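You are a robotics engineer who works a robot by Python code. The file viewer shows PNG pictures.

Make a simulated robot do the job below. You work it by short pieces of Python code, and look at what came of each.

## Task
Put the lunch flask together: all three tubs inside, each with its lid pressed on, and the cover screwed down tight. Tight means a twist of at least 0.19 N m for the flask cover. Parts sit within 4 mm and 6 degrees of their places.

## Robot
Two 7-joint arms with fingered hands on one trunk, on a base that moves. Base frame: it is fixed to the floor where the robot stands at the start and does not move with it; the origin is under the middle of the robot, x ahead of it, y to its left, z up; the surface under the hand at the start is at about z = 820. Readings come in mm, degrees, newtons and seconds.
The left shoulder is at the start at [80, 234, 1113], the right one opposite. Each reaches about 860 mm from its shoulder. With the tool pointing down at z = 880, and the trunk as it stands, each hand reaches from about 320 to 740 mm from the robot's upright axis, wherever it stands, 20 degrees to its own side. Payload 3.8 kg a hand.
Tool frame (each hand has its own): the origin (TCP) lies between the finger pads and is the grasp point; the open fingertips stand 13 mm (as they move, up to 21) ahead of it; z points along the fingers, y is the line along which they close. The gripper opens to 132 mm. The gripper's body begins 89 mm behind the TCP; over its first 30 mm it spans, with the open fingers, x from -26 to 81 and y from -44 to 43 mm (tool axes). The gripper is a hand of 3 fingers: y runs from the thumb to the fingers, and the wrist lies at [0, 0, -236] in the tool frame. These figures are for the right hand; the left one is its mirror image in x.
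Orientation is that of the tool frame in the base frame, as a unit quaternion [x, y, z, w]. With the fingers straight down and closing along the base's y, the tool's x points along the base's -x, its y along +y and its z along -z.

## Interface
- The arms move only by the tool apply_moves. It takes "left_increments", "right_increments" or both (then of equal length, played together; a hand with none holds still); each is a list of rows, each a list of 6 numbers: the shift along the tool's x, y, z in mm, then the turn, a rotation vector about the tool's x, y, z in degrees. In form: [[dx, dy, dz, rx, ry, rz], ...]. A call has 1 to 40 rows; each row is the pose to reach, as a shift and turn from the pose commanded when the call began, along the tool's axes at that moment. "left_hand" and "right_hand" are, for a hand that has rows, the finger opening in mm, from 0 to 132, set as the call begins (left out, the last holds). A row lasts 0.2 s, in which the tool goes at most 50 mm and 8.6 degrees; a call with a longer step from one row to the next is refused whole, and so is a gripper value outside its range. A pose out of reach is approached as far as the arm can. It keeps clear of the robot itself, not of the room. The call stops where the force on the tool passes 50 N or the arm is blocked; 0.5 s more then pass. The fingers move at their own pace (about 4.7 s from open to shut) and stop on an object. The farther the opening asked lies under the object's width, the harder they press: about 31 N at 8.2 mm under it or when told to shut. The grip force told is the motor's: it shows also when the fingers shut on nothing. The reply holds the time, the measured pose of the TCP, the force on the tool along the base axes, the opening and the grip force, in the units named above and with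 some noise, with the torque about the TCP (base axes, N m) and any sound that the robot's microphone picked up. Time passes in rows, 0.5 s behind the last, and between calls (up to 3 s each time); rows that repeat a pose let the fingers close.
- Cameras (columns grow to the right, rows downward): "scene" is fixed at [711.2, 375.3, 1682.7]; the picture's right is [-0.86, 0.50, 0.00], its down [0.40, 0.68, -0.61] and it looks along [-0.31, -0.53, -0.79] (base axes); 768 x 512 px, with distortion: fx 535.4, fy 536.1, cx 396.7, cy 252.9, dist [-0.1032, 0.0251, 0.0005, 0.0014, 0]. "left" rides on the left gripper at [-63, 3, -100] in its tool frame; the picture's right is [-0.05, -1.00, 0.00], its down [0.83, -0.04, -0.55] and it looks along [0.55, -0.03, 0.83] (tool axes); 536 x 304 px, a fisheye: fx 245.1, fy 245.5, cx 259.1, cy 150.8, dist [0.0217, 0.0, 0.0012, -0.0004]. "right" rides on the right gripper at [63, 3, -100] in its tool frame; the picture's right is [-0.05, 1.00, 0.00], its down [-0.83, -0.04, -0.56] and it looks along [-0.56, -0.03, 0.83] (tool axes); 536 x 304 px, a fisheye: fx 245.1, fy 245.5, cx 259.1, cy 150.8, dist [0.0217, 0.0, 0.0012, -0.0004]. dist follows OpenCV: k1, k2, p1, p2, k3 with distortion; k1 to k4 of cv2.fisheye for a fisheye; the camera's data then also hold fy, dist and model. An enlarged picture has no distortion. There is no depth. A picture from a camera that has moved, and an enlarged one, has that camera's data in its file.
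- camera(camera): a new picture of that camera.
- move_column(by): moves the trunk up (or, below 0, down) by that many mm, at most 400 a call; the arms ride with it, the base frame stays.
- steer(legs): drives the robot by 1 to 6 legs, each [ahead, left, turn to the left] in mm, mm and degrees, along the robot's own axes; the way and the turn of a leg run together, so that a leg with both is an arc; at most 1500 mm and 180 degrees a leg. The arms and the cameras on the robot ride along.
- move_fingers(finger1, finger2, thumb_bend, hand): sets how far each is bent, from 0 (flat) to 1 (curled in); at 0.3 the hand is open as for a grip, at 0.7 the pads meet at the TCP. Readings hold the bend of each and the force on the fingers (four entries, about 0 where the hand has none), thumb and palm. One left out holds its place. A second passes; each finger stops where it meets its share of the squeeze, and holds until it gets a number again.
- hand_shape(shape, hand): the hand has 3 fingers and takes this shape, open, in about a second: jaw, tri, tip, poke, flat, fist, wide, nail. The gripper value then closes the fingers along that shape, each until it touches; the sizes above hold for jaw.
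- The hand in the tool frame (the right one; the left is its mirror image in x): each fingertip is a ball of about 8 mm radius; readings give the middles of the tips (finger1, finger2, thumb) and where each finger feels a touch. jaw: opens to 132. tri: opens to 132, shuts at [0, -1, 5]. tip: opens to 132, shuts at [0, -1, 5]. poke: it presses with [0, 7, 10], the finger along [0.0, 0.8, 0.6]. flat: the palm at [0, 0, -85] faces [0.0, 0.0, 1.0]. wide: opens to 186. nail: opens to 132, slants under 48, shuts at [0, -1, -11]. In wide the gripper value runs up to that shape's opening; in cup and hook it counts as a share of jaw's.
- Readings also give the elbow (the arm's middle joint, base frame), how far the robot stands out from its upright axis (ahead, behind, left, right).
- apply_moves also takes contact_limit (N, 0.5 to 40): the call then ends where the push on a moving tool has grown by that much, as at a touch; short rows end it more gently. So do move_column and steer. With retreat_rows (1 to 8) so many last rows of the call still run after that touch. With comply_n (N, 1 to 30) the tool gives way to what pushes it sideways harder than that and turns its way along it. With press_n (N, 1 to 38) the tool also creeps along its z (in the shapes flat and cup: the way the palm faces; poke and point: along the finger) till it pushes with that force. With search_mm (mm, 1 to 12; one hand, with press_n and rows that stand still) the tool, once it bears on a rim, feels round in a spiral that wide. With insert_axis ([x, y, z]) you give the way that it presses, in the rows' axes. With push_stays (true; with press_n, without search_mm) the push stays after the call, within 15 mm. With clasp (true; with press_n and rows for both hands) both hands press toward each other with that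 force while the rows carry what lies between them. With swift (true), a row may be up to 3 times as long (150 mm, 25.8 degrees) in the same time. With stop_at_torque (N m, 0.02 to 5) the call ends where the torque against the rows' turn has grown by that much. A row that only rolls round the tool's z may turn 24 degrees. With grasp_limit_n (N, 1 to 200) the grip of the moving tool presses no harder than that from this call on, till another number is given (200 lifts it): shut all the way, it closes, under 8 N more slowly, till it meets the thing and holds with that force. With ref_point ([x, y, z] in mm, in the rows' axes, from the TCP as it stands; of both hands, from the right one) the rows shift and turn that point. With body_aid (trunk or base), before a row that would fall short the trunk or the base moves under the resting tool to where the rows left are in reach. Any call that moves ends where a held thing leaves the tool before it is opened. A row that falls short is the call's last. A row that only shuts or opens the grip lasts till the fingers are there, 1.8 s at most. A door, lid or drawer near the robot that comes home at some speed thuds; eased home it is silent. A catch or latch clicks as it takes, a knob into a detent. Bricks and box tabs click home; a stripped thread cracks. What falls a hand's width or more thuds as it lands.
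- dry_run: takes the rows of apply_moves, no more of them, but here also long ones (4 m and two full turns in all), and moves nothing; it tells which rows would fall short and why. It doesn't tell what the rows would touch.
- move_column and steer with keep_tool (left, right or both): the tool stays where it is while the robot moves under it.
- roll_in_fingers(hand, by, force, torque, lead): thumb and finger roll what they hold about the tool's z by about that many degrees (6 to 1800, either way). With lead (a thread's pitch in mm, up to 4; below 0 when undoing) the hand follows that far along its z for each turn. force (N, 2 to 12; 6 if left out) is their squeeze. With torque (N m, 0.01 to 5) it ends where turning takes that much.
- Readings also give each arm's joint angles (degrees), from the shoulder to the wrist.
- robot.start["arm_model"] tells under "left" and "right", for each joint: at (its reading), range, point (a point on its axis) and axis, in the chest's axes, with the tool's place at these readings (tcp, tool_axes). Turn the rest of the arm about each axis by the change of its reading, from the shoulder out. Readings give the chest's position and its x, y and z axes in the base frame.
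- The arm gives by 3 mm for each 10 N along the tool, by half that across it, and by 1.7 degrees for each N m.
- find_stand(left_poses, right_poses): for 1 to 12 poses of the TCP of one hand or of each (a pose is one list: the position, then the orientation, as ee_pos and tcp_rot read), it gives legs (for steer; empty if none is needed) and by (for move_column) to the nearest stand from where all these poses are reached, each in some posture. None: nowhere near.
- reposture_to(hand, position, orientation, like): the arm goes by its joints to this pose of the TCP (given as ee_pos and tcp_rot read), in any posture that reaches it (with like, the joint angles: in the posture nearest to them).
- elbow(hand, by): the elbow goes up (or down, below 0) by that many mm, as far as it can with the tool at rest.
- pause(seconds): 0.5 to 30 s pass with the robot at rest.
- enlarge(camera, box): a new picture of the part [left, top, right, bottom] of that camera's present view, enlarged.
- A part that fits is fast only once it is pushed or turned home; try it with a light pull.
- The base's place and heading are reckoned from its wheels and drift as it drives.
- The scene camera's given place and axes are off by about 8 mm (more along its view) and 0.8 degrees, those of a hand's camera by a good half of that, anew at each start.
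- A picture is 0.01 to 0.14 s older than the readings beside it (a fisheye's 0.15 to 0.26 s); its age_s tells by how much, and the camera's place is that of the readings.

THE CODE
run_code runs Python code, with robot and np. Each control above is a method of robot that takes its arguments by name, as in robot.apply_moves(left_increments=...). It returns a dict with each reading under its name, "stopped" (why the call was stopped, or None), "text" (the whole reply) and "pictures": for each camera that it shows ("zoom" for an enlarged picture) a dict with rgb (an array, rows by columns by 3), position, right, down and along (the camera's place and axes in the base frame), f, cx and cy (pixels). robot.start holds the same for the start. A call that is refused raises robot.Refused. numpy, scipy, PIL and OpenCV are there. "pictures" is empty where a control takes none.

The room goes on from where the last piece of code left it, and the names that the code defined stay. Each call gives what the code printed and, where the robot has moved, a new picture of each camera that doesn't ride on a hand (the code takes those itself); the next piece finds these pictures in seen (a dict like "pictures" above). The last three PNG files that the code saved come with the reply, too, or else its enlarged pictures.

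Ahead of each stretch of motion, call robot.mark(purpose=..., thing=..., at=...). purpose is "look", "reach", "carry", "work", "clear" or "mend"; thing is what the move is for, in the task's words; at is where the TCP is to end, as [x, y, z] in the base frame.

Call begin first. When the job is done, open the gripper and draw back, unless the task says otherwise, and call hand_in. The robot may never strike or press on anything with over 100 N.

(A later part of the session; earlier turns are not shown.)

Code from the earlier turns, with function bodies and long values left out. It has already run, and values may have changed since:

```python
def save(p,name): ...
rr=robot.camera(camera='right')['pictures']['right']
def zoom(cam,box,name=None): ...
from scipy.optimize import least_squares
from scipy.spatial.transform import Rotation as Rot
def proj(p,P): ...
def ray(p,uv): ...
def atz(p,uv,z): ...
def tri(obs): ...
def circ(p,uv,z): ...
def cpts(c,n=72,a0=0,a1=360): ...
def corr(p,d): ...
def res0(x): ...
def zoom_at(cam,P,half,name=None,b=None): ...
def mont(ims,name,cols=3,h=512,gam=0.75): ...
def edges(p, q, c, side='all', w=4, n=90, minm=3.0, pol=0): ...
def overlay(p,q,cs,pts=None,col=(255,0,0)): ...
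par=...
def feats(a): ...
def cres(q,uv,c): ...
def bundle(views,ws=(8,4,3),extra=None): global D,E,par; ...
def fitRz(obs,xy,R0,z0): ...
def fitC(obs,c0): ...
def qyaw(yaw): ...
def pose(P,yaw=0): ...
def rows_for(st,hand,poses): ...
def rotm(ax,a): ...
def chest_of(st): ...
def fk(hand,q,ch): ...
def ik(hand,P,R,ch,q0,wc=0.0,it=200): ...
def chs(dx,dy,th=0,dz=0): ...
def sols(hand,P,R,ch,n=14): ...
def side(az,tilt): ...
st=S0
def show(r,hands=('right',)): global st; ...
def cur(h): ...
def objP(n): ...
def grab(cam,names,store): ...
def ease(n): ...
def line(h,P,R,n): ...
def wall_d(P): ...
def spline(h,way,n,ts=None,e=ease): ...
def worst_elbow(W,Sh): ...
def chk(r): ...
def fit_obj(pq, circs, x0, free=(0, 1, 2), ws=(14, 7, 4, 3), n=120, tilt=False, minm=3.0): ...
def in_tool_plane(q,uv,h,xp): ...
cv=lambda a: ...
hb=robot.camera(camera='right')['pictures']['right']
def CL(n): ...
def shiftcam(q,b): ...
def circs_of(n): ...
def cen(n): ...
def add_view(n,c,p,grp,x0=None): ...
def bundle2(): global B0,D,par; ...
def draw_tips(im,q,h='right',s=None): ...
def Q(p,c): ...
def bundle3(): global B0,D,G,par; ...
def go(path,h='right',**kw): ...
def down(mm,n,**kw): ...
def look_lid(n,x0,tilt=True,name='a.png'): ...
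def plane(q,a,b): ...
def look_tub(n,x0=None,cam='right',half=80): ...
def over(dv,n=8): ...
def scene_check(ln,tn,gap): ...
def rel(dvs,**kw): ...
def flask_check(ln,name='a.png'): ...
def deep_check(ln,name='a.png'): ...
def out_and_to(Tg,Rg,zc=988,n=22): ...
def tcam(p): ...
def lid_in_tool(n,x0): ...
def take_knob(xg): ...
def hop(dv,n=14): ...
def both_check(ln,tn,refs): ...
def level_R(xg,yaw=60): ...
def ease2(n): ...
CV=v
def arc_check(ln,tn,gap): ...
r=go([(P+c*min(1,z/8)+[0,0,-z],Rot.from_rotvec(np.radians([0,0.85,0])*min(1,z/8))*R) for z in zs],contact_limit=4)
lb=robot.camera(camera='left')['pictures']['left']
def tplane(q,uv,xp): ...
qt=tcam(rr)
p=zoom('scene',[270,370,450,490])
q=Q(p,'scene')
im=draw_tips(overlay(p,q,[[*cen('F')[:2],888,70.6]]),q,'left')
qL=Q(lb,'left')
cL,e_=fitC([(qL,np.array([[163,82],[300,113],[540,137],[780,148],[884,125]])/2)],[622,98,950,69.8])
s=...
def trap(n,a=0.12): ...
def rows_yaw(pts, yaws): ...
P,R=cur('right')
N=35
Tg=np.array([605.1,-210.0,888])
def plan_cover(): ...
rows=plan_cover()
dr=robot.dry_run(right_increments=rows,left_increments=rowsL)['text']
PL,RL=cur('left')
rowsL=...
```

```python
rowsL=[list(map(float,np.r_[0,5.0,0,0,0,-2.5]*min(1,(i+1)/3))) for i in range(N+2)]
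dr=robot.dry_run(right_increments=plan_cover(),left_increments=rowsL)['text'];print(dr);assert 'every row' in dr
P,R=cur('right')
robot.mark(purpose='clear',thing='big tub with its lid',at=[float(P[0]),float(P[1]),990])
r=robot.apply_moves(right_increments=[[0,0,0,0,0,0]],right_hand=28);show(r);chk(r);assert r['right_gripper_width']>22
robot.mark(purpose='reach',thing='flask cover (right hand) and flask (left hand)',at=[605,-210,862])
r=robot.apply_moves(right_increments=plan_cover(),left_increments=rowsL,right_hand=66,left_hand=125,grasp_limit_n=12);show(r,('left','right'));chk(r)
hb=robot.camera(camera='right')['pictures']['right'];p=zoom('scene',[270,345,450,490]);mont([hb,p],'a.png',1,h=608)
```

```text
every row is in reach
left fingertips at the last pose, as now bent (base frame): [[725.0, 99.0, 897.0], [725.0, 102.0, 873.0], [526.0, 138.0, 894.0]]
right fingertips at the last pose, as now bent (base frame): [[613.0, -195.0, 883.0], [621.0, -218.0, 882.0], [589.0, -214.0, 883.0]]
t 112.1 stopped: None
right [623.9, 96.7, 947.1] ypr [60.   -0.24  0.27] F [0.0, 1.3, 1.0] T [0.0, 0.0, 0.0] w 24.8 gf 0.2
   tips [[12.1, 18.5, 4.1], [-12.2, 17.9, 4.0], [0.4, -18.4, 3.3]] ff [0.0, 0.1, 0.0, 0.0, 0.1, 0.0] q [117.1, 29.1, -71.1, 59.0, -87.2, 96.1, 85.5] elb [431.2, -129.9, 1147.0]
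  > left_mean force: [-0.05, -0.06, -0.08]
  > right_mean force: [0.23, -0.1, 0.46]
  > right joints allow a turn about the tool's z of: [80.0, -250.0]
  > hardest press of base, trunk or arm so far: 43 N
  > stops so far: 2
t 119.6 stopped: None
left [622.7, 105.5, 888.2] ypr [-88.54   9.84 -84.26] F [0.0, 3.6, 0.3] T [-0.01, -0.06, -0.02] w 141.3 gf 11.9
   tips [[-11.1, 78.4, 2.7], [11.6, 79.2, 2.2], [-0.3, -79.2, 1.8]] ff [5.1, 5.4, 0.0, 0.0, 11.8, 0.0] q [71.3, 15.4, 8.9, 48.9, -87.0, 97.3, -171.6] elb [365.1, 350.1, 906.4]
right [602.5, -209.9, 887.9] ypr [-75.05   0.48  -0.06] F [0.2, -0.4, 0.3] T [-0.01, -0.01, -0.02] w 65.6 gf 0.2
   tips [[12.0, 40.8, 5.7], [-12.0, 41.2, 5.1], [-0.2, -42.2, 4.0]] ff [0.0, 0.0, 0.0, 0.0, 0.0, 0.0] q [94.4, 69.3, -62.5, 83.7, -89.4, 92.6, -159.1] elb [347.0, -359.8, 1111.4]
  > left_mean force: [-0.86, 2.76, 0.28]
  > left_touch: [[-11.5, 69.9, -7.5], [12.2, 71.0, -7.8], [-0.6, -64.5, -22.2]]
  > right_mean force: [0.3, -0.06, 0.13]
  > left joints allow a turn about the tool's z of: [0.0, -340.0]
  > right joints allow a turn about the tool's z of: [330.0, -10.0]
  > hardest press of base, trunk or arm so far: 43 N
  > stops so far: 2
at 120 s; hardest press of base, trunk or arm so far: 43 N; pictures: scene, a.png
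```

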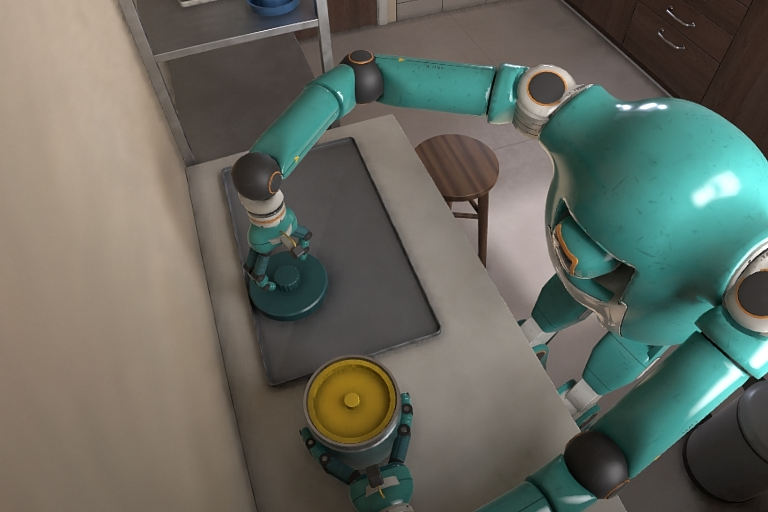

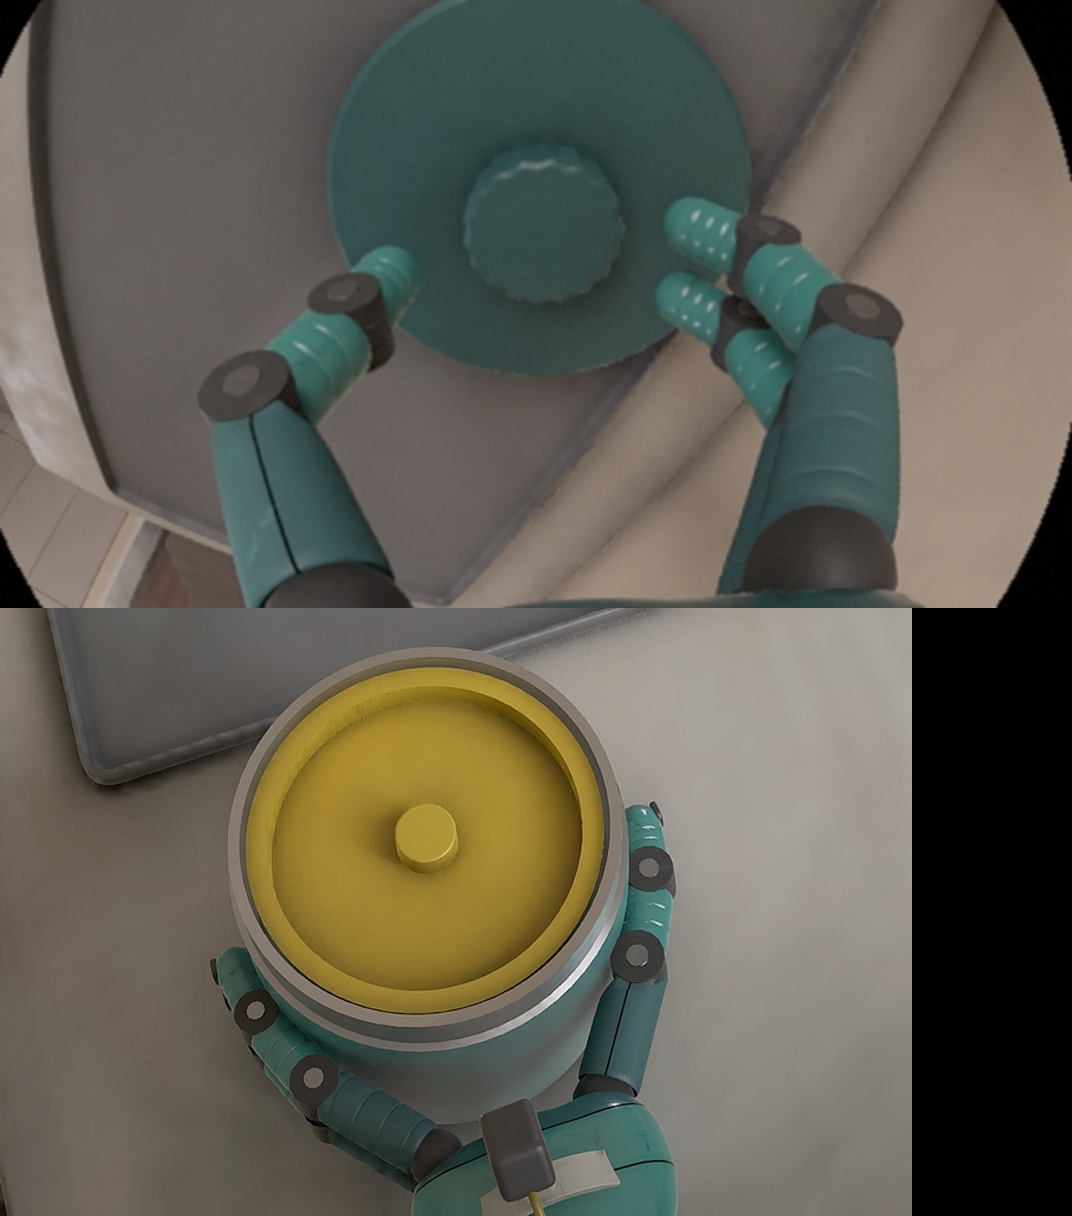

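```python
def wcam(p):
    q=tcam(p);P,R=cur('right');o=dict(q);o['position']=P+R.apply(q['position'])
    for k_ in ('right','down','along'):o[k_]=R.apply(q[k_])
    return o
def flask_now():
    p=zoom_at('scene',cen('F'),90);x,ni,nt,ims=fit_obj([(p,Q(p,'scene'))],[(0,par['Fr'],'all',1)],cen('F'),free=(0,1),n=180,ws=(6,4,3));print('flask',x[:3],ni,nt);return x,ims[0],p
xF,imF,pF0=flask_now()
xy_,ni,nt,_=fit_obj([(pF0,Q(pF0,'scene'))],[(0,par['yR'],'far',-1),(0,par['yr'],'all',1)],cen('F')-[0,0,4.9],free=(0,1),n=180,ws=(8,4,3));print('yellow',xy_,ni,nt)
def cover_in_tool(x0,tilt=False):
    p=zoom('right',[110,0,410,270]);P,R=cur('right');q=wcam(p)
    x,ni,nt,ims=fit_obj([(p,q)],[(0,CV[2],'all',0)],x0,tilt=tilt,n=240,ws=(12,7,4,3))
    xt=R.inv().apply(x[:3]-P);print('cover',x,ni,nt,'in tool',xt)
    p2=dict(p);p2['rgb']=ims[0]
    return x,xt,overlay(p2,q,[[x[0],x[1],x[2]+21.6,24.6]])
xc,xct,im=cover_in_tool([CV[0],CV[1],CV[3]+1.5])
mont([im,imF],'a.png',2,h=640)
```

```text
flask [622.2   97.76 949.52] 180 180
yellow [622.48  97.57 944.62   0.     0.  ] 246 264
cover [ 602.6  -207.56  842.88    0.      0.  ] 149 216 in tool [ 2.18  1.08 45.01]
at 120 s; hardest press of base, trunk or arm so far: 43 N; pictures: a.png
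```

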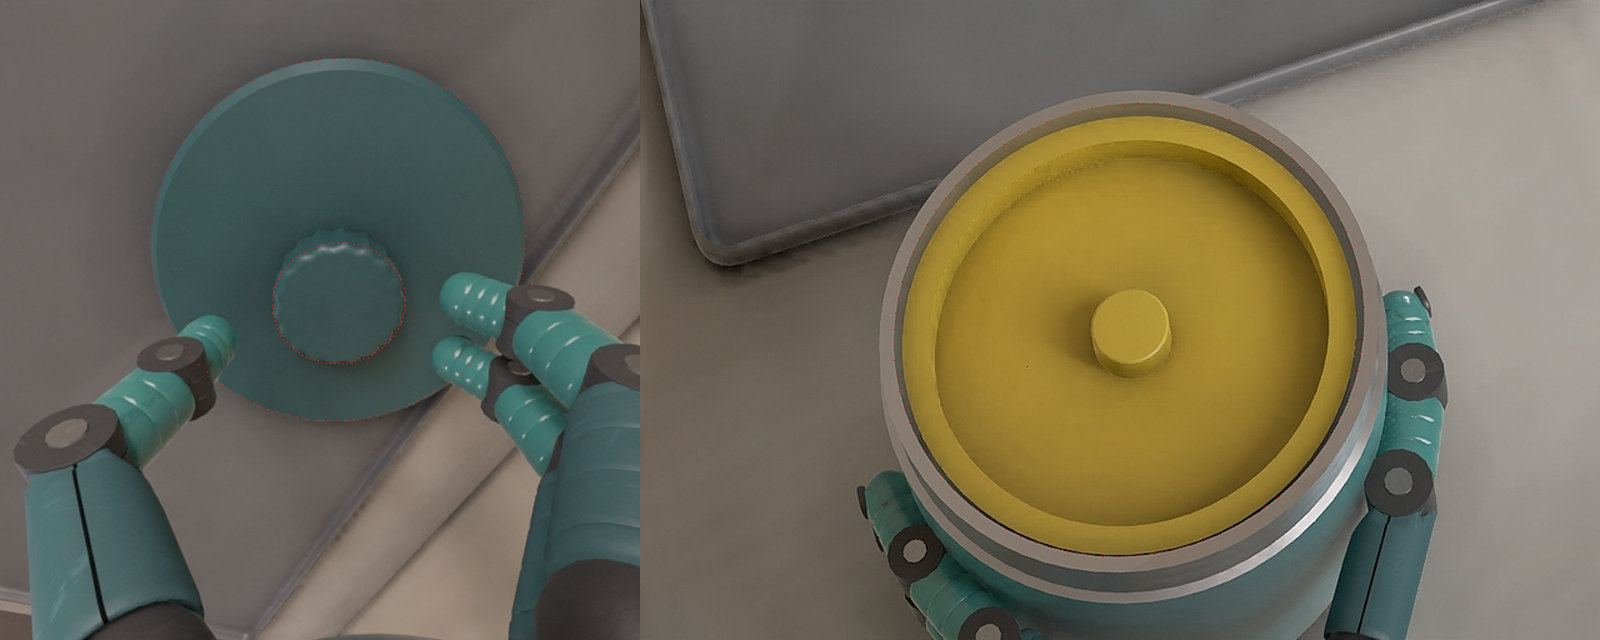

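```python
robot.mark(purpose='reach',thing='flask cover',at=[603,-208,861])
P,R=cur('right');rv=np.degrees((R.inv()*qyaw(285)).as_rotvec())*0.6
cx,cy=xct[0]-0.7,xct[1]-0.5;zt=xct[2]-3.3-14.5
zs=list(np.linspace(0,zt-2,7)[1:])+list(zt-2+np.arange(1,7)*1.2)
r=robot.apply_moves(right_increments=[list(map(float,np.r_[cx,cy,0,rv]*min(1,z/10)+[0,0,z,0,0,0])) for z in zs],contact_limit=3);show(r)
xc,xct,im=cover_in_tool(xc)
if abs(xct[0])<2.5 and abs(xct[1])<2.5:
    r=robot.apply_moves(right_increments=[[0,0,0,0,0,0]]*4,right_hand=0,grasp_limit_n=24,press_n=4);show(r,('left','right'))
    xc,xct,im=cover_in_tool(xc)
mont([im],'a.png',1,h=640)
```

```text
t 122.4 stopped: stopped in row 11 (right hand): the force on the tool changed by as much as was asked; the commanded pose now lies on the row's line, as far along as the tool got
right [603.6, -208.2, 860.1] ypr [-75.05  -0.37   0.29] F [-0.2, 1.5, 0.4] T [0.0, 0.03, -0.03] w 65.7 gf 0.1
   tips [[12.0, 40.8, 5.7], [-12.0, 41.2, 5.1], [-0.2, -42.2, 4.0]] ff [0.0, 0.1, 0.0, 0.1, 0.2, 0.1] q [91.6, 68.8, -63.0, 84.5, -91.1, 89.1, -158.6] elb [345.5, -361.5, 1101.7]
  > left_touch: [[-10.9, 70.2, -8.9], [12.3, 71.0, -8.1], [0.2, -64.6, -22.2]]
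  > right joints allow a turn about the tool's z of: [330.0, -10.0]
  > hardest press of base, trunk or arm so far: 43 N
  > stops so far: 2
  > stopped in row 11 (right hand): the force on the tool changed by as much as was asked; the commanded pose now lies on the row's line, as far along as the tool got
cover [ 603.5  -207.24  843.39    0.      0.  ] 158 200 in tool [ 0.9   0.03 16.71]
t 124.9 stopped: None
left [622.5, 105.8, 888.2] ypr [-88.54   9.84 -84.26] F [0.6, 0.0, 0.4] T [-0.02, -0.08, -0.08] w 141.1 gf 12.1
   tips [[-12.5, 79.7, 2.8], [11.6, 79.2, 2.2], [0.5, -77.7, 2.3]] ff [5.3, 6.8, 0.0, 0.0, 11.4, 0.0] q [71.3, 15.4, 8.9, 48.8, -86.9, 97.4, -171.7] elb [362.8, 352.3, 906.5]
right [604.0, -208.1, 859.3] ypr [-74.88  -0.46   0.22] F [0.9, 1.8, 3.4] T [0.01, -0.02, 0.0] w 39.6 gf 23.4
   tips [[12.7, 25.6, 5.0], [-12.4, 26.0, 4.9], [0.3, -29.1, 4.3]] ff [12.1, 12.4, 0.0, 0.0, 22.8, 0.0] q [91.5, 68.8, -62.9, 84.5, -91.2, 88.9, -158.7] elb [345.4, -361.7, 1100.2]
  > left_mean force: [0.2, 0.24, 0.05]
  > left_touch: [[-11.2, 70.2, -8.8], [12.6, 69.9, -8.3], [-1.6, -64.3, -22.1]]
  > right_mean force: [0.66, 0.82, 3.74]
  > right_touch: [[9.7, 21.0, 5.6], [-9.4, 22.4, 5.9], [-0.4, -23.3, 4.6]]
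  > right joints allow a turn about the tool's z of: [330.0, -10.0]
  > hardest press of base, trunk or arm so far: 43 N
  > stops so far: 2
cover [ 602.71 -207.41  842.77    0.      0.  ] 167 202 in tool [ 0.98 -1.21 16.52]
at 125 s; hardest press of base, trunk or arm so far: 43 N; pictures: scene, a.png
```

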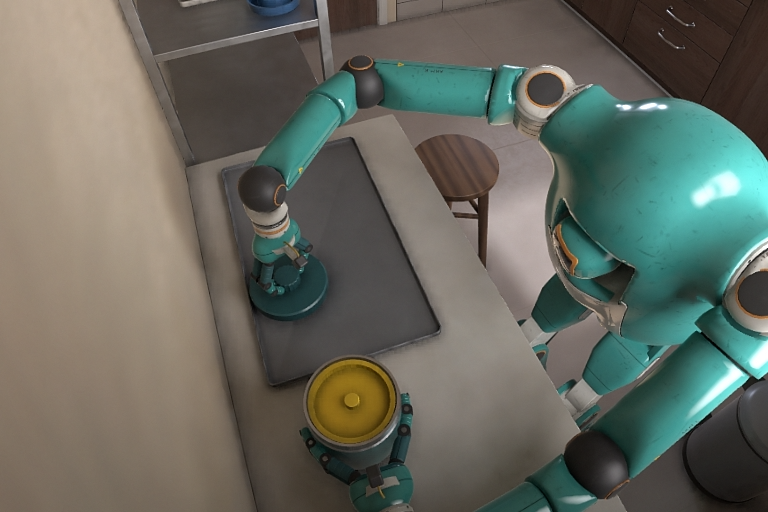

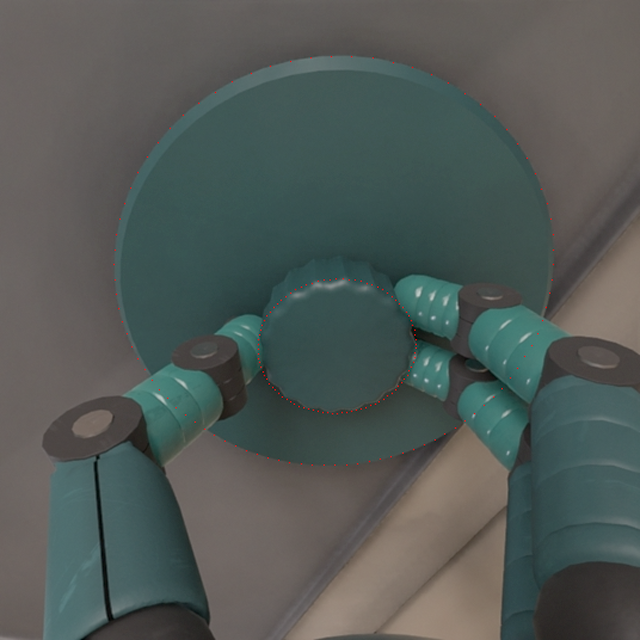

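```python
robot.mark(purpose='carry',thing='flask cover',at=[621,98,973])
P,R=cur('right');R1=Rot.from_euler('z',25,degrees=True)*R;Rm=lambda s:Rot.from_euler('z',25*s,degrees=True)*R
Tg=np.array([620.7,97.5,993])
pth=spline('right',[(P+[0,0,22],R),([607,-160,960],Rm(.15)),([613,-55,1004],Rm(.5)),([619,70,1004],Rm(.9)),(Tg,R1)],22,e=ease2)
rows=rows_for(st,'right',pth);dr=robot.dry_run(right_increments=rows)['text'];print(dr);assert 'every row' in dr
r=go(pth+[pth[-1]]*3);chk(r);show(r,('left',))
P,R=cur('right');xc,xct,im=cover_in_tool(P+R.apply(xct))
lb=robot.camera(camera='left')['pictures']['left'];pz=zoom_at('scene',cen('F')+[0,0,10],95)
mont([im,pz],'a.png',2,h=600);mont([lb],'b.png',1,h=608)
```

```text
every row is in reach
right fingertips at the last pose, as now bent (base frame): [[634.0, 123.0, 985.0], [649.0, 105.0, 985.0], [600.0, 79.0, 986.0]]
t 130.0 stopped: None
right [622.3, 96.2, 990.8] ypr [-50.31  -0.09   0.46] F [-0.8, -0.2, -1.7] T [0.02, 0.0, -0.02] w 39.0 gf 24.0
   tips [[12.1, 25.0, 5.0], [-12.4, 26.0, 4.9], [0.3, -29.1, 4.3]] ff [11.0, 11.4, 0.1, 0.0, 22.4, 0.1] q [120.0, 28.8, -67.6, 56.6, -87.1, 100.8, -165.1] elb [428.0, -124.6, 1167.4]
  > left_mean force: [0.39, 0.44, -0.17]
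  > left_touch: [[-11.5, 70.4, -8.0], [11.4, 70.4, -7.6], [-1.4, -65.3, -21.3]]
  > right_mean force: [-0.07, -0.01, -1.29]
  > right_touch: [[10.3, 21.1, 4.6], [-10.2, 21.3, 5.2], [-0.3, -24.6, 4.0]]
  > right joints allow a turn about the tool's z of: [340.0, 0.0]
  > hardest press of base, trunk or arm so far: 43 N
  > stops so far: 2
t 130.0 stopped: None
left [622.7, 105.7, 888.2] ypr [-88.48  10.02 -84.32] F [-0.2, -0.3, 0.3] T [-0.04, -0.07, -0.09] w 141.3 gf 12.3
   tips [[-12.8, 78.0, 2.4], [11.2, 77.9, 1.9], [0.5, -77.7, 2.3]] ff [4.5, 6.8, 0.1, 0.1, 10.9, 0.0] q [71.3, 15.4, 8.9, 48.7, -86.9, 97.3, -171.8] elb [362.8, 352.3, 906.5]
  > left_mean force: [0.39, 0.44, -0.17]
  > left_touch: [[-11.5, 70.4, -8.0], [11.4, 70.4, -7.6], [-1.4, -65.3, -21.3]]
  > right_mean force: [-0.07, -0.01, -1.29]
  > right_touch: [[10.3, 21.1, 4.6], [-10.2, 21.3, 5.2], [-0.3, -24.6, 4.0]]
  > right joints allow a turn about the tool's z of: [340.0, 0.0]
  > hardest press of base, trunk or arm so far: 43 N
  > stops so far: 2
cover [620.55  96.42 973.69   0.     0.  ] 158 205 in tool [ 1.2  -1.32 17.11]
at 130 s; hardest press of base, trunk or arm so far: 43 N; pictures: scene, a.png, b.png
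```

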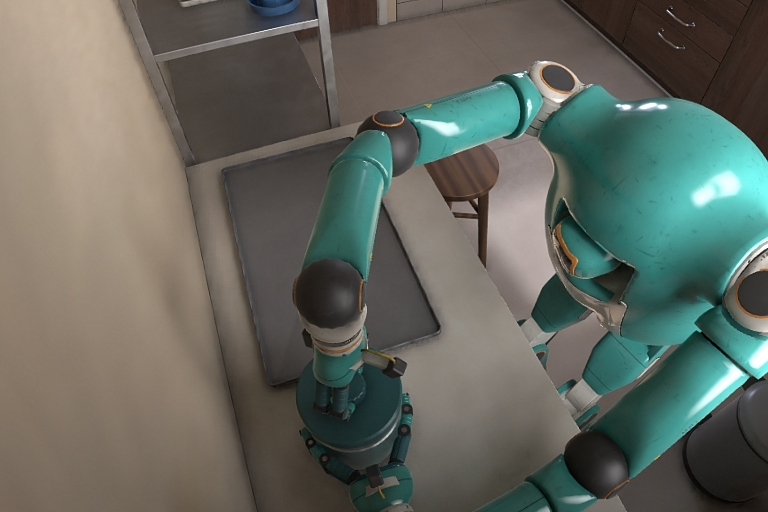

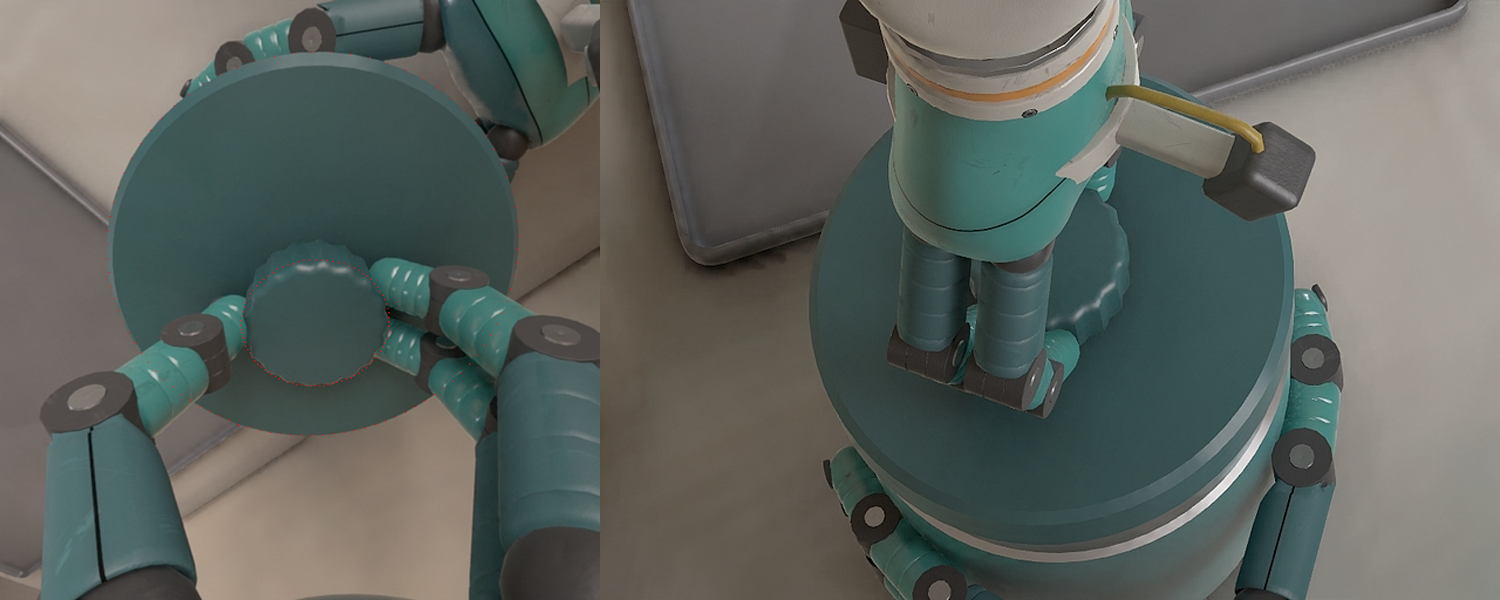

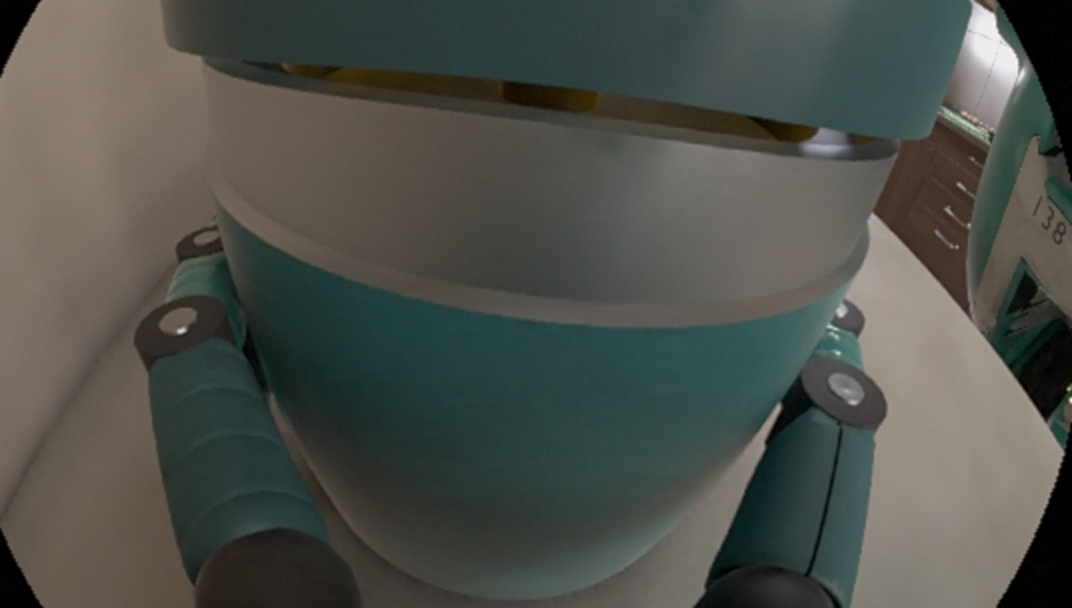

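```python
def cyl_from_tangents(obs,R_,x0):
    def r(x):
        out=[]
        for q,uv in obs:
            d=ray(q,uv)[:,:2];d/=np.linalg.norm(d,axis=1,keepdims=True);v=x-q['position'][:2]
            out.append(np.abs(d[:,0]*v[1]-d[:,1]*v[0])-R_)
        return np.concatenate(out)
    s=least_squares(r,x0);return s.x,np.abs(s.fun).max().round(2)
qL=Q(lb,'left')
cn_,e1=cyl_from_tangents([(qL,np.array([[203,70],[208,140],[896,155],[880,195]])/2)],par['FR'],[622,98])
cc_,e2=cyl_from_tangents([(qL,np.array([[162,10],[164,35],[955,65],[936,120]])/2)],CV[2],[622,98])
print('left cam: neck',cn_,e1,'cover',cc_,e2,'diff',cc_-cn_)
def z_on_cyl(q,uv,c,R_):
    out=[]
    for d in ray(q,uv):
        o=q['position'][:2]-c;a=d[:2]@d[:2];b=o@d[:2];t=(-b-np.sqrt(max(0,b*b-a*(o@o-R_*R_))))/a;out.append(q['position']+t*d)
    return np.array(out)
print(z_on_cyl(qL,np.array([[200,55],[300,64],[560,85],[800,125],[900,140]])/2,cc_,CV[2]))
print(z_on_cyl(qL,np.array([[230,76],[300,93],[560,122],[800,157],[870,160]])/2,cn_,par['FR']))
q=Q(pz,'scene');x,ni,nt,ims=fit_obj([(pz,q)],[(CV[3]-CV[4],CV[2],'far',0),(0,CV[2],'near',0)],[622,97,953.7],free=(0,1),n=240,ws=(8,5,3));print('scene',x[:3]-xF[:3],ni,nt)
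x2,_,_=cover_in_tool(xc,tilt=True)
mont([zoom('left',[70,0,150,100]),zoom('left',[410,30,490,130]),ims[0]],'a.png',2,h=560)
```

```text
left cam: neck [622.8   96.76] 0.53 cover [623.09  94.54] 0.1 diff [ 0.29 -2.22]
[[674.74 149.29 954.22]
 [660.57 159.82 954.33]
 [640.15 167.85 954.68]
 [619.21 169.71 954.77]
 [600.33 166.28 954.95]]
[[673.15 145.17 950.52]
 [662.18 154.45 950.26]
 [638.85 164.74 950.77]
 [614.39 166.1  950.6 ]
 [599.4  162.57 950.65]]
scene [2.06 0.49 4.18] 37 156
cover [620.62  96.44 973.76  -0.05   0.21] 161 206 in tool [ 1.17 -1.25 17.04]
at 130 s; hardest press of base, trunk or arm so far: 43 N; pictures: a.png
```

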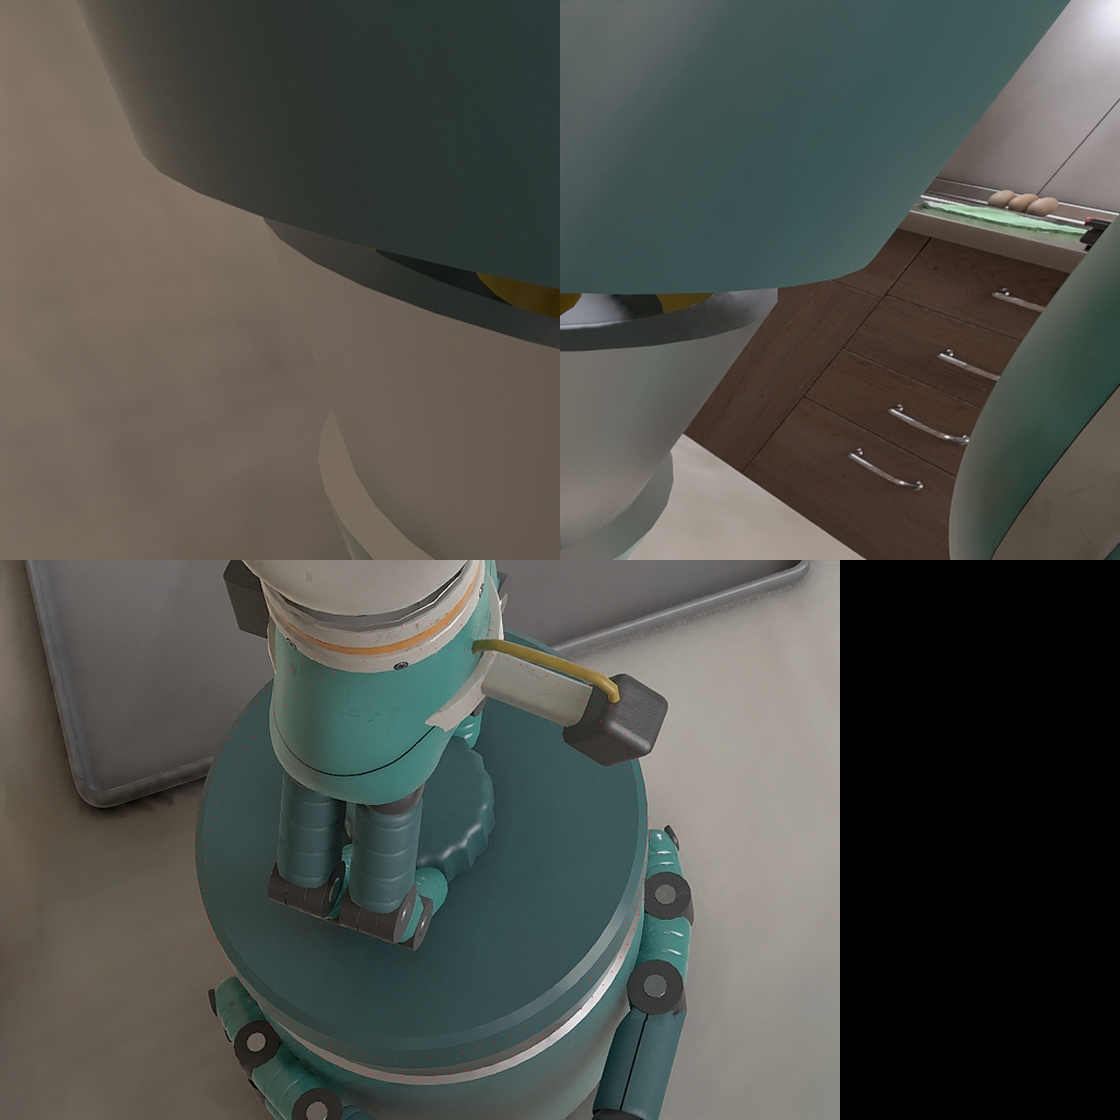

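```python
x,ni,nt,ims=fit_obj([(pz,q)],[(CV[3]-CV[4],CV[2],'far',1),(0,CV[2],'near',0)],xF[:3]+[0.4,-2.2,4.0],free=(0,1),n=240,ws=(4,3,2));print('scene',x[:3]-xF[:3],ni,nt)
mont(ims,'a.png',1,h=900)
```

```text
scene [ 0.89 -2.21  4.  ] 124 161
at 130 s; hardest press of base, trunk or arm so far: 43 N; pictures: a.png
```

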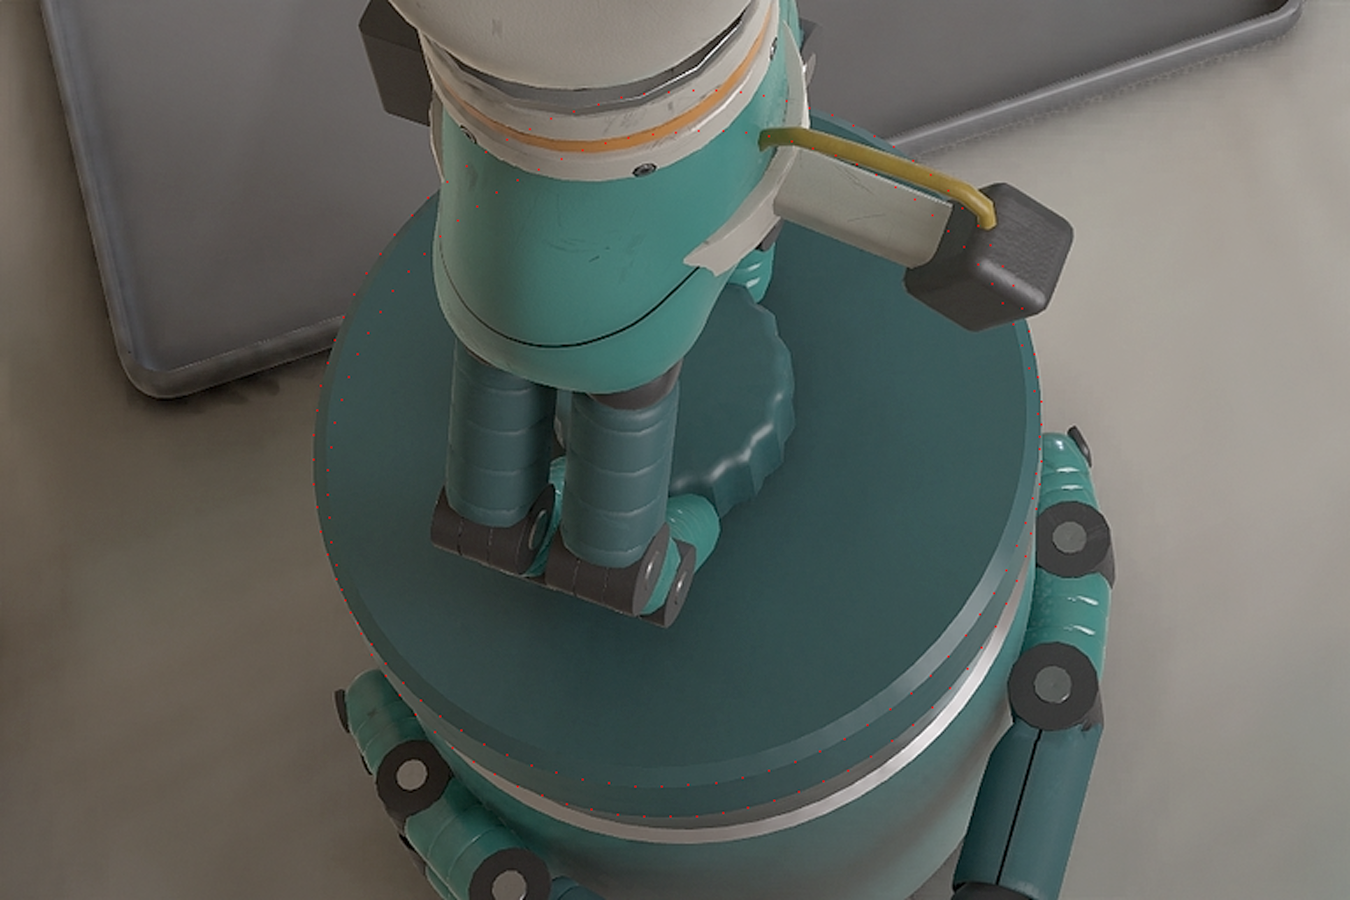

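```python
c=np.array([-0.7,2.2,0])
r=rel([c*min(1,z/1.5)+[0,0,-z] for z in (0.8,1.6,3,5,7,9,11,13,15,17,19,21,23)],contact_limit=4);show(r,('left',))
def left_view():
    lb=robot.camera(camera='left')['pictures']['left'];return lb
lb=left_view();P,R=cur('right');x2,xct2,im=cover_in_tool(P+R.apply(xct),tilt=True)
mont([lb],'b.png',1,h=608)
```

```text
t 132.5 stopped: stopped in row 10 (right hand): the force on the tool changed by as much as was asked; the commanded pose now lies on the row's line, as far along as the tool got
right [620.9, 99.5, 980.0] ypr [-50.16  -0.24   0.52] F [0.0, -0.7, 0.0] T [0.04, -0.11, 0.0] w 39.1 gf 24.1
   tips [[12.1, 25.0, 5.0], [-12.4, 26.0, 4.9], [0.3, -29.1, 4.3]] ff [11.1, 13.1, 0.0, 0.0, 23.2, 0.0] q [119.0, 28.8, -67.9, 57.6, -87.6, 99.8, -164.4] elb [427.9, -126.0, 1160.5]
  > left_touch: [[-11.4, 69.9, -7.9], [11.7, 71.1, -6.2], [-0.5, -65.0, -20.4]]
  > right_touch: [[9.4, 19.4, 5.1], [-9.8, 21.9, 6.9], [0.4, -24.8, 4.3]]
  > right joints allow a turn about the tool's z of: [340.0, 0.0]
  > hardest press of base, trunk or arm so far: 43 N
  > stops so far: 2
  > stopped in row 10 (right hand): the force on the tool changed by as much as was asked; the commanded pose now lies on the row's line, as far along as the tool got
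t 132.5 stopped: stopped in row 10 (right hand): the force on the tool changed by as much as was asked; the commanded pose now lies on the row's line, as far along as the tool got
left [622.7, 105.7, 888.1] ypr [-88.54   9.84 -84.26] F [0.9, 0.6, 0.2] T [-0.04, -0.05, 0.0] w 141.3 gf 11.5
   tips [[-12.8, 78.0, 2.4], [11.2, 77.9, 1.9], [0.5, -77.7, 2.3]] ff [4.9, 6.7, 0.0, 0.0, 10.9, 0.0] q [71.3, 15.4, 8.9, 48.8, -86.9, 97.3, -171.7] elb [362.8, 352.3, 906.5]
  > left_touch: [[-11.4, 69.9, -7.9], [11.7, 71.1, -6.2], [-0.5, -65.0, -20.4]]
  > right_touch: [[9.4, 19.4, 5.1], [-9.8, 21.9, 6.9], [0.4, -24.8, 4.3]]
  > right joints allow a turn about the tool's z of: [340.0, 0.0]
  > hardest press of base, trunk or arm so far: 43 N
  > stops so far: 2
  > stopped in row 10 (right hand): the force on the tool changed by as much as was asked; the commanded pose now lies on the row's line, as far along as the tool got
cover [619.22  99.59 963.    -0.1   -0.27] 156 204 in tool [ 1.07 -1.39 16.99]
at 132 s; hardest press of base, trunk or arm so far: 43 N; pictures: scene, b.png
```

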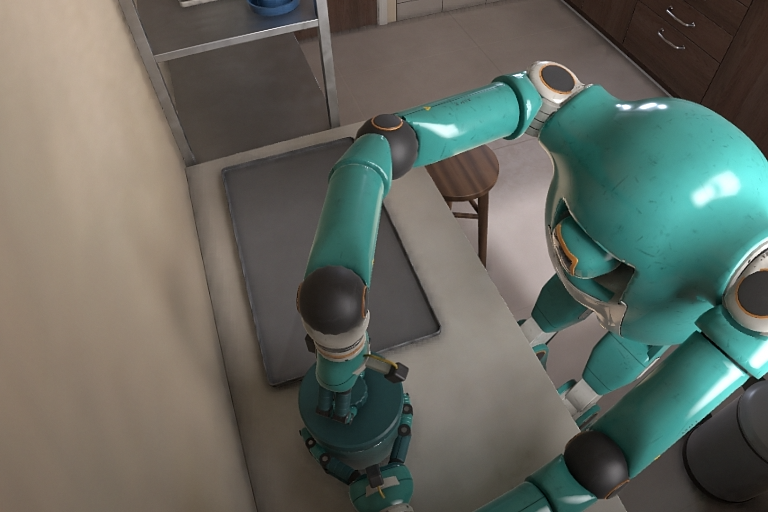

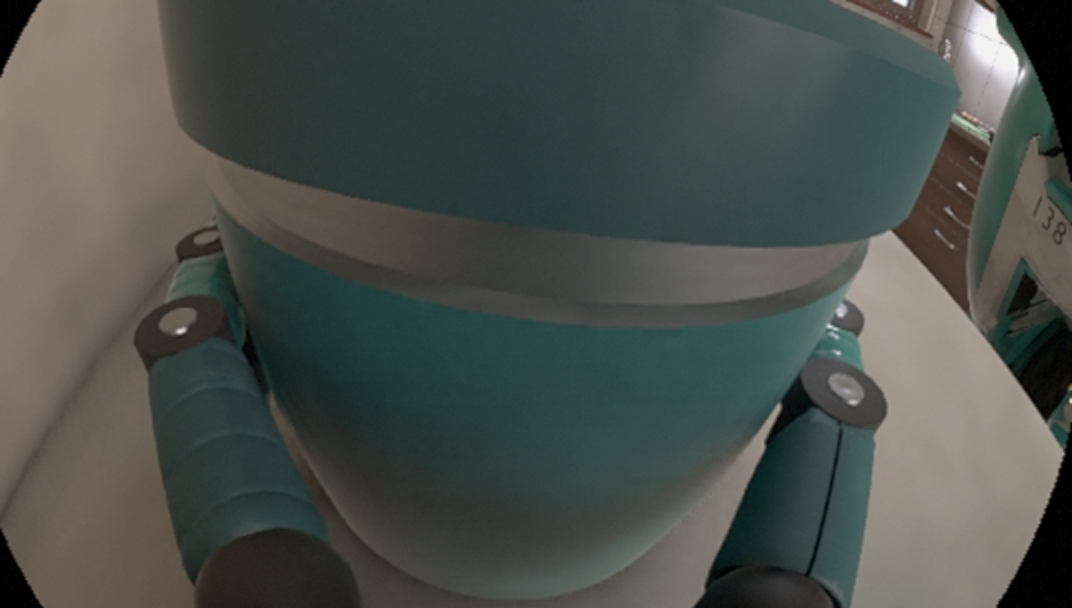

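```python
def cover_state(z0,name='a.png'):
    pl=zoom('left',[110,10,450,200]);ql=Q(pl,'left')
    pz=zoom_at('scene',cen('F'),95);q=Q(pz,'scene')
    x,ni,nt,ims=fit_obj([(pz,q)],[(CV[3]-CV[4],CV[2],'far',1)],np.r_[xF[:2],z0],free=(0,1),n=240,ws=(6,4,2));print('scene cover-flask',x[:3]-xF[:3],ni,nt)
    xl,ni,nt,iml=fit_obj([(pl,ql)],[(0,CV[2],'near',1)],np.r_[cn_+x[:2]-xF[:2],z0+1],free=(2,),n=360,ws=(14,8,4));print('left: skirt under rim',950.6-xl[2],ni,nt)
    mont([ims[0],iml[0]],name,2,h=560);return x,xl
qL=Q(lb,'left')
cc_,e2=cyl_from_tangents([(qL,np.array([[160,20],[173,105],[955,108],[912,205]])/2)],CV[2],[622,98]);print(cc_-cn_,e2)
print(z_on_cyl(qL,np.array([[210,151],[300,184],[560,230],[800,247],[880,235]])/2,cc_,CV[2]))
cover_state(942.5)
robot.mark(purpose='work',thing='flask cover',at=[621,98,974])
r=robot.apply_moves(right_increments=[[0,0,0,0,0,0]]*3,press_n=4);show(r,('left','right'))
P,R=cur('right');x2,xct2,im=cover_in_tool(P+R.apply(xct),tilt=True)
cover_state(P[2]-37.3)
```

```text
[-0.38 -0.28] 0.04
[[674.78 150.55 943.25]
 [661.32 160.92 943.36]
 [638.92 169.92 943.53]
 [614.9  171.37 943.44]
 [597.78 167.6  943.33]]
scene cover-flask [ 0.09 -0.   -7.02] 66 87
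left: skirt under rim 6.94404348590831 65 68
t 133.3 stopped: None
left [622.6, 105.7, 888.1] ypr [-88.54   9.84 -84.26] F [0.6, 1.1, 0.4] T [-0.05, -0.07, -0.06] w 141.3 gf 11.9
   tips [[-12.8, 78.0, 2.4], [11.2, 77.9, 1.9], [0.5, -77.7, 2.3]] ff [5.2, 7.0, 0.1, 0.0, 10.7, 0.0] q [71.3, 15.4, 8.9, 48.7, -86.9, 97.3, -171.8] elb [362.8, 352.3, 906.5]
right [620.8, 99.5, 979.8] ypr [-50.16  -0.45   0.42] F [0.0, 0.0, 5.0] T [0.04, -0.08, 0.02] w 39.1 gf 24.4
   tips [[12.1, 25.0, 5.0], [-12.4, 26.0, 4.9], [0.3, -29.1, 4.3]] ff [11.3, 14.6, 0.0, 0.0, 24.6, 0.0] q [119.0, 28.8, -67.9, 57.7, -87.6, 99.7, -164.4] elb [427.9, -126.0, 1160.5]
  > left_mean force: [1.08, 0.62, -0.06]
  > left_touch: [[-10.9, 69.7, -8.2], [11.8, 71.3, -6.8], [-0.8, -65.1, -19.6]]
  > right_mean force: [0.03, -0.64, 2.04]
  > right_touch: [[9.7, 20.5, 4.8], [-10.2, 22.7, 7.5], [0.0, -23.0, 4.5]]
  > right joints allow a turn about the tool's z of: [340.0, 0.0]
  > hardest press of base, trunk or arm so far: 43 N
  > stops so far: 2
cover [619.19  99.58 962.84  -0.24  -0.43] 157 206 in tool [ 1.08 -1.36 16.95]
scene cover-flask [ 0.04 -0.03 -7.02] 66 83
left: skirt under rim 6.94989552785853 66 68
at 133 s; hardest press of base, trunk or arm so far: 43 N; pictures: scene, a.png
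```

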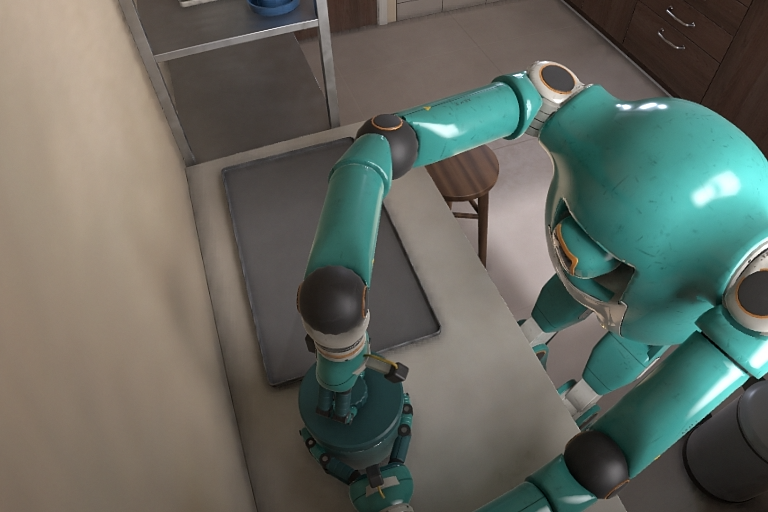

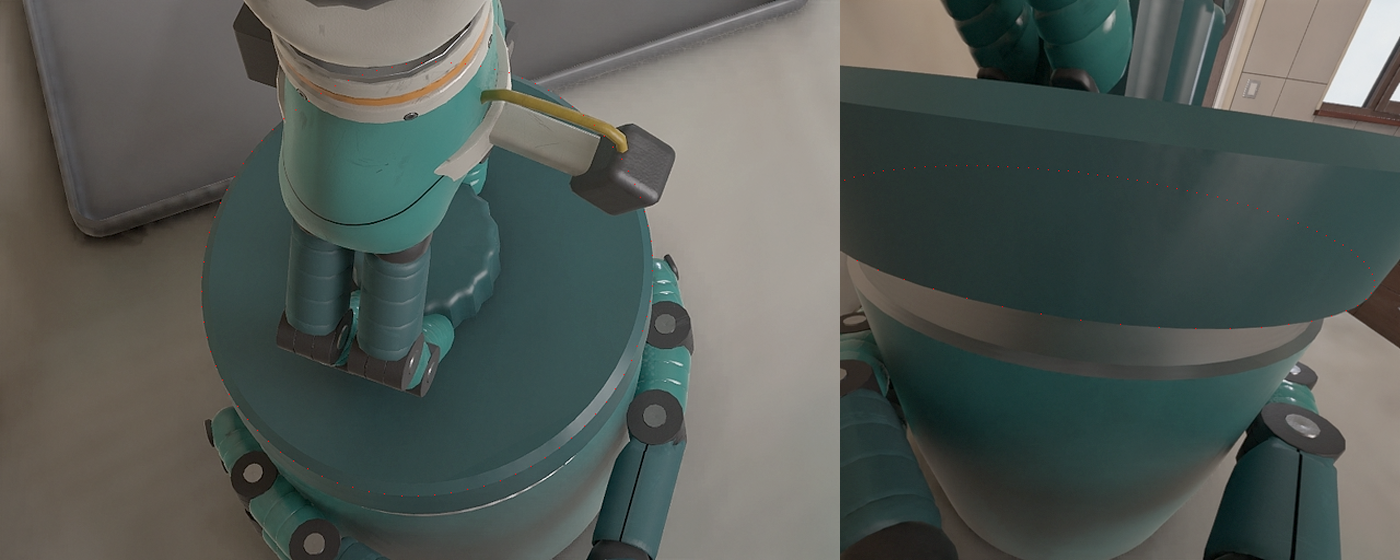

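```python
P,R=cur('right');ax=R.inv().apply(Rot.from_rotvec(np.radians([-0.12,-0.2,0])).apply([0,0,-1]));print(ax)
angs=np.cumsum([4,7]+[8.4]*26)
rows=[[0,0,0,*map(float,ax*a)] for a in angs]
dr=robot.dry_run(right_increments=rows+[[0,0,0,*map(float,ax*a)] for a in (280,328)])['text'];print(dr);assert 'every row' in dr
r=robot.apply_moves(right_increments=rows,press_n=4,stop_at_torque=0.28,grasp_limit_n=15);show(r,('left','right'))
P,R=cur('right');x2,xct2,im=cover_in_tool(P+R.apply(xct),tilt=True)
cover_state(P[2]-37.3);mont([im],'b.png',1,h=600)
```

```text
[-0.   -0.01  1.  ]
every row is in reach
right fingertips at the last pose, as now bent (base frame): [[617.0, 127.0, 972.0], [640.0, 120.0, 972.0], [612.0, 72.0, 973.0]]
t 139.4 stopped: None
left [622.5, 105.8, 888.2] ypr [-88.54   9.84 -84.26] F [0.6, 2.1, -0.5] T [-0.05, -0.04, -0.05] w 142.7 gf 11.5
   tips [[-11.7, 78.3, 1.8], [11.2, 77.9, 1.9], [0.5, -77.7, 2.3]] ff [3.9, 7.4, 0.0, 0.0, 10.8, 0.1] q [71.3, 15.4, 8.9, 48.7, -86.9, 97.4, -171.8] elb [362.8, 352.3, 906.5]
right [619.8, 98.2, 975.6] ypr [80.19  0.63 -0.68] F [-2.5, -2.7, 2.2] T [-0.02, -0.03, 0.06] w 39.4 gf 14.9
   tips [[12.5, 26.1, 4.5], [-12.4, 26.0, 4.9], [0.0, -30.2, 3.6]] ff [8.0, 7.8, 0.0, 0.1, 14.7, 0.1] q [120.7, 28.2, -71.9, 55.6, -84.5, 98.9, 64.0] elb [430.6, -121.2, 1167.6]
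  > left_touch: [[-10.5, 69.3, -7.1], [11.9, 71.4, -6.4], [-0.6, -64.4, -20.9]]
  > right_touch: [[10.2, 20.8, 6.0], [-9.2, 20.4, 5.0], [0.2, -24.0, 5.2]]
  > right joints allow a turn about the tool's z of: [110.0, -230.0]
  > hardest press of base, trunk or arm so far: 43 N
  > stops so far: 2
cover [620.75  96.69 958.47   0.24   0.12] 178 206 in tool [ 1.09 -1.34 17.14]
scene cover-flask [  0.     0.09 -11.22] 61 73
left: skirt under rim 11.003802262417594 69 70
at 139 s; hardest press of base, trunk or arm so far: 43 N; pictures: scene, a.png, b.png
```

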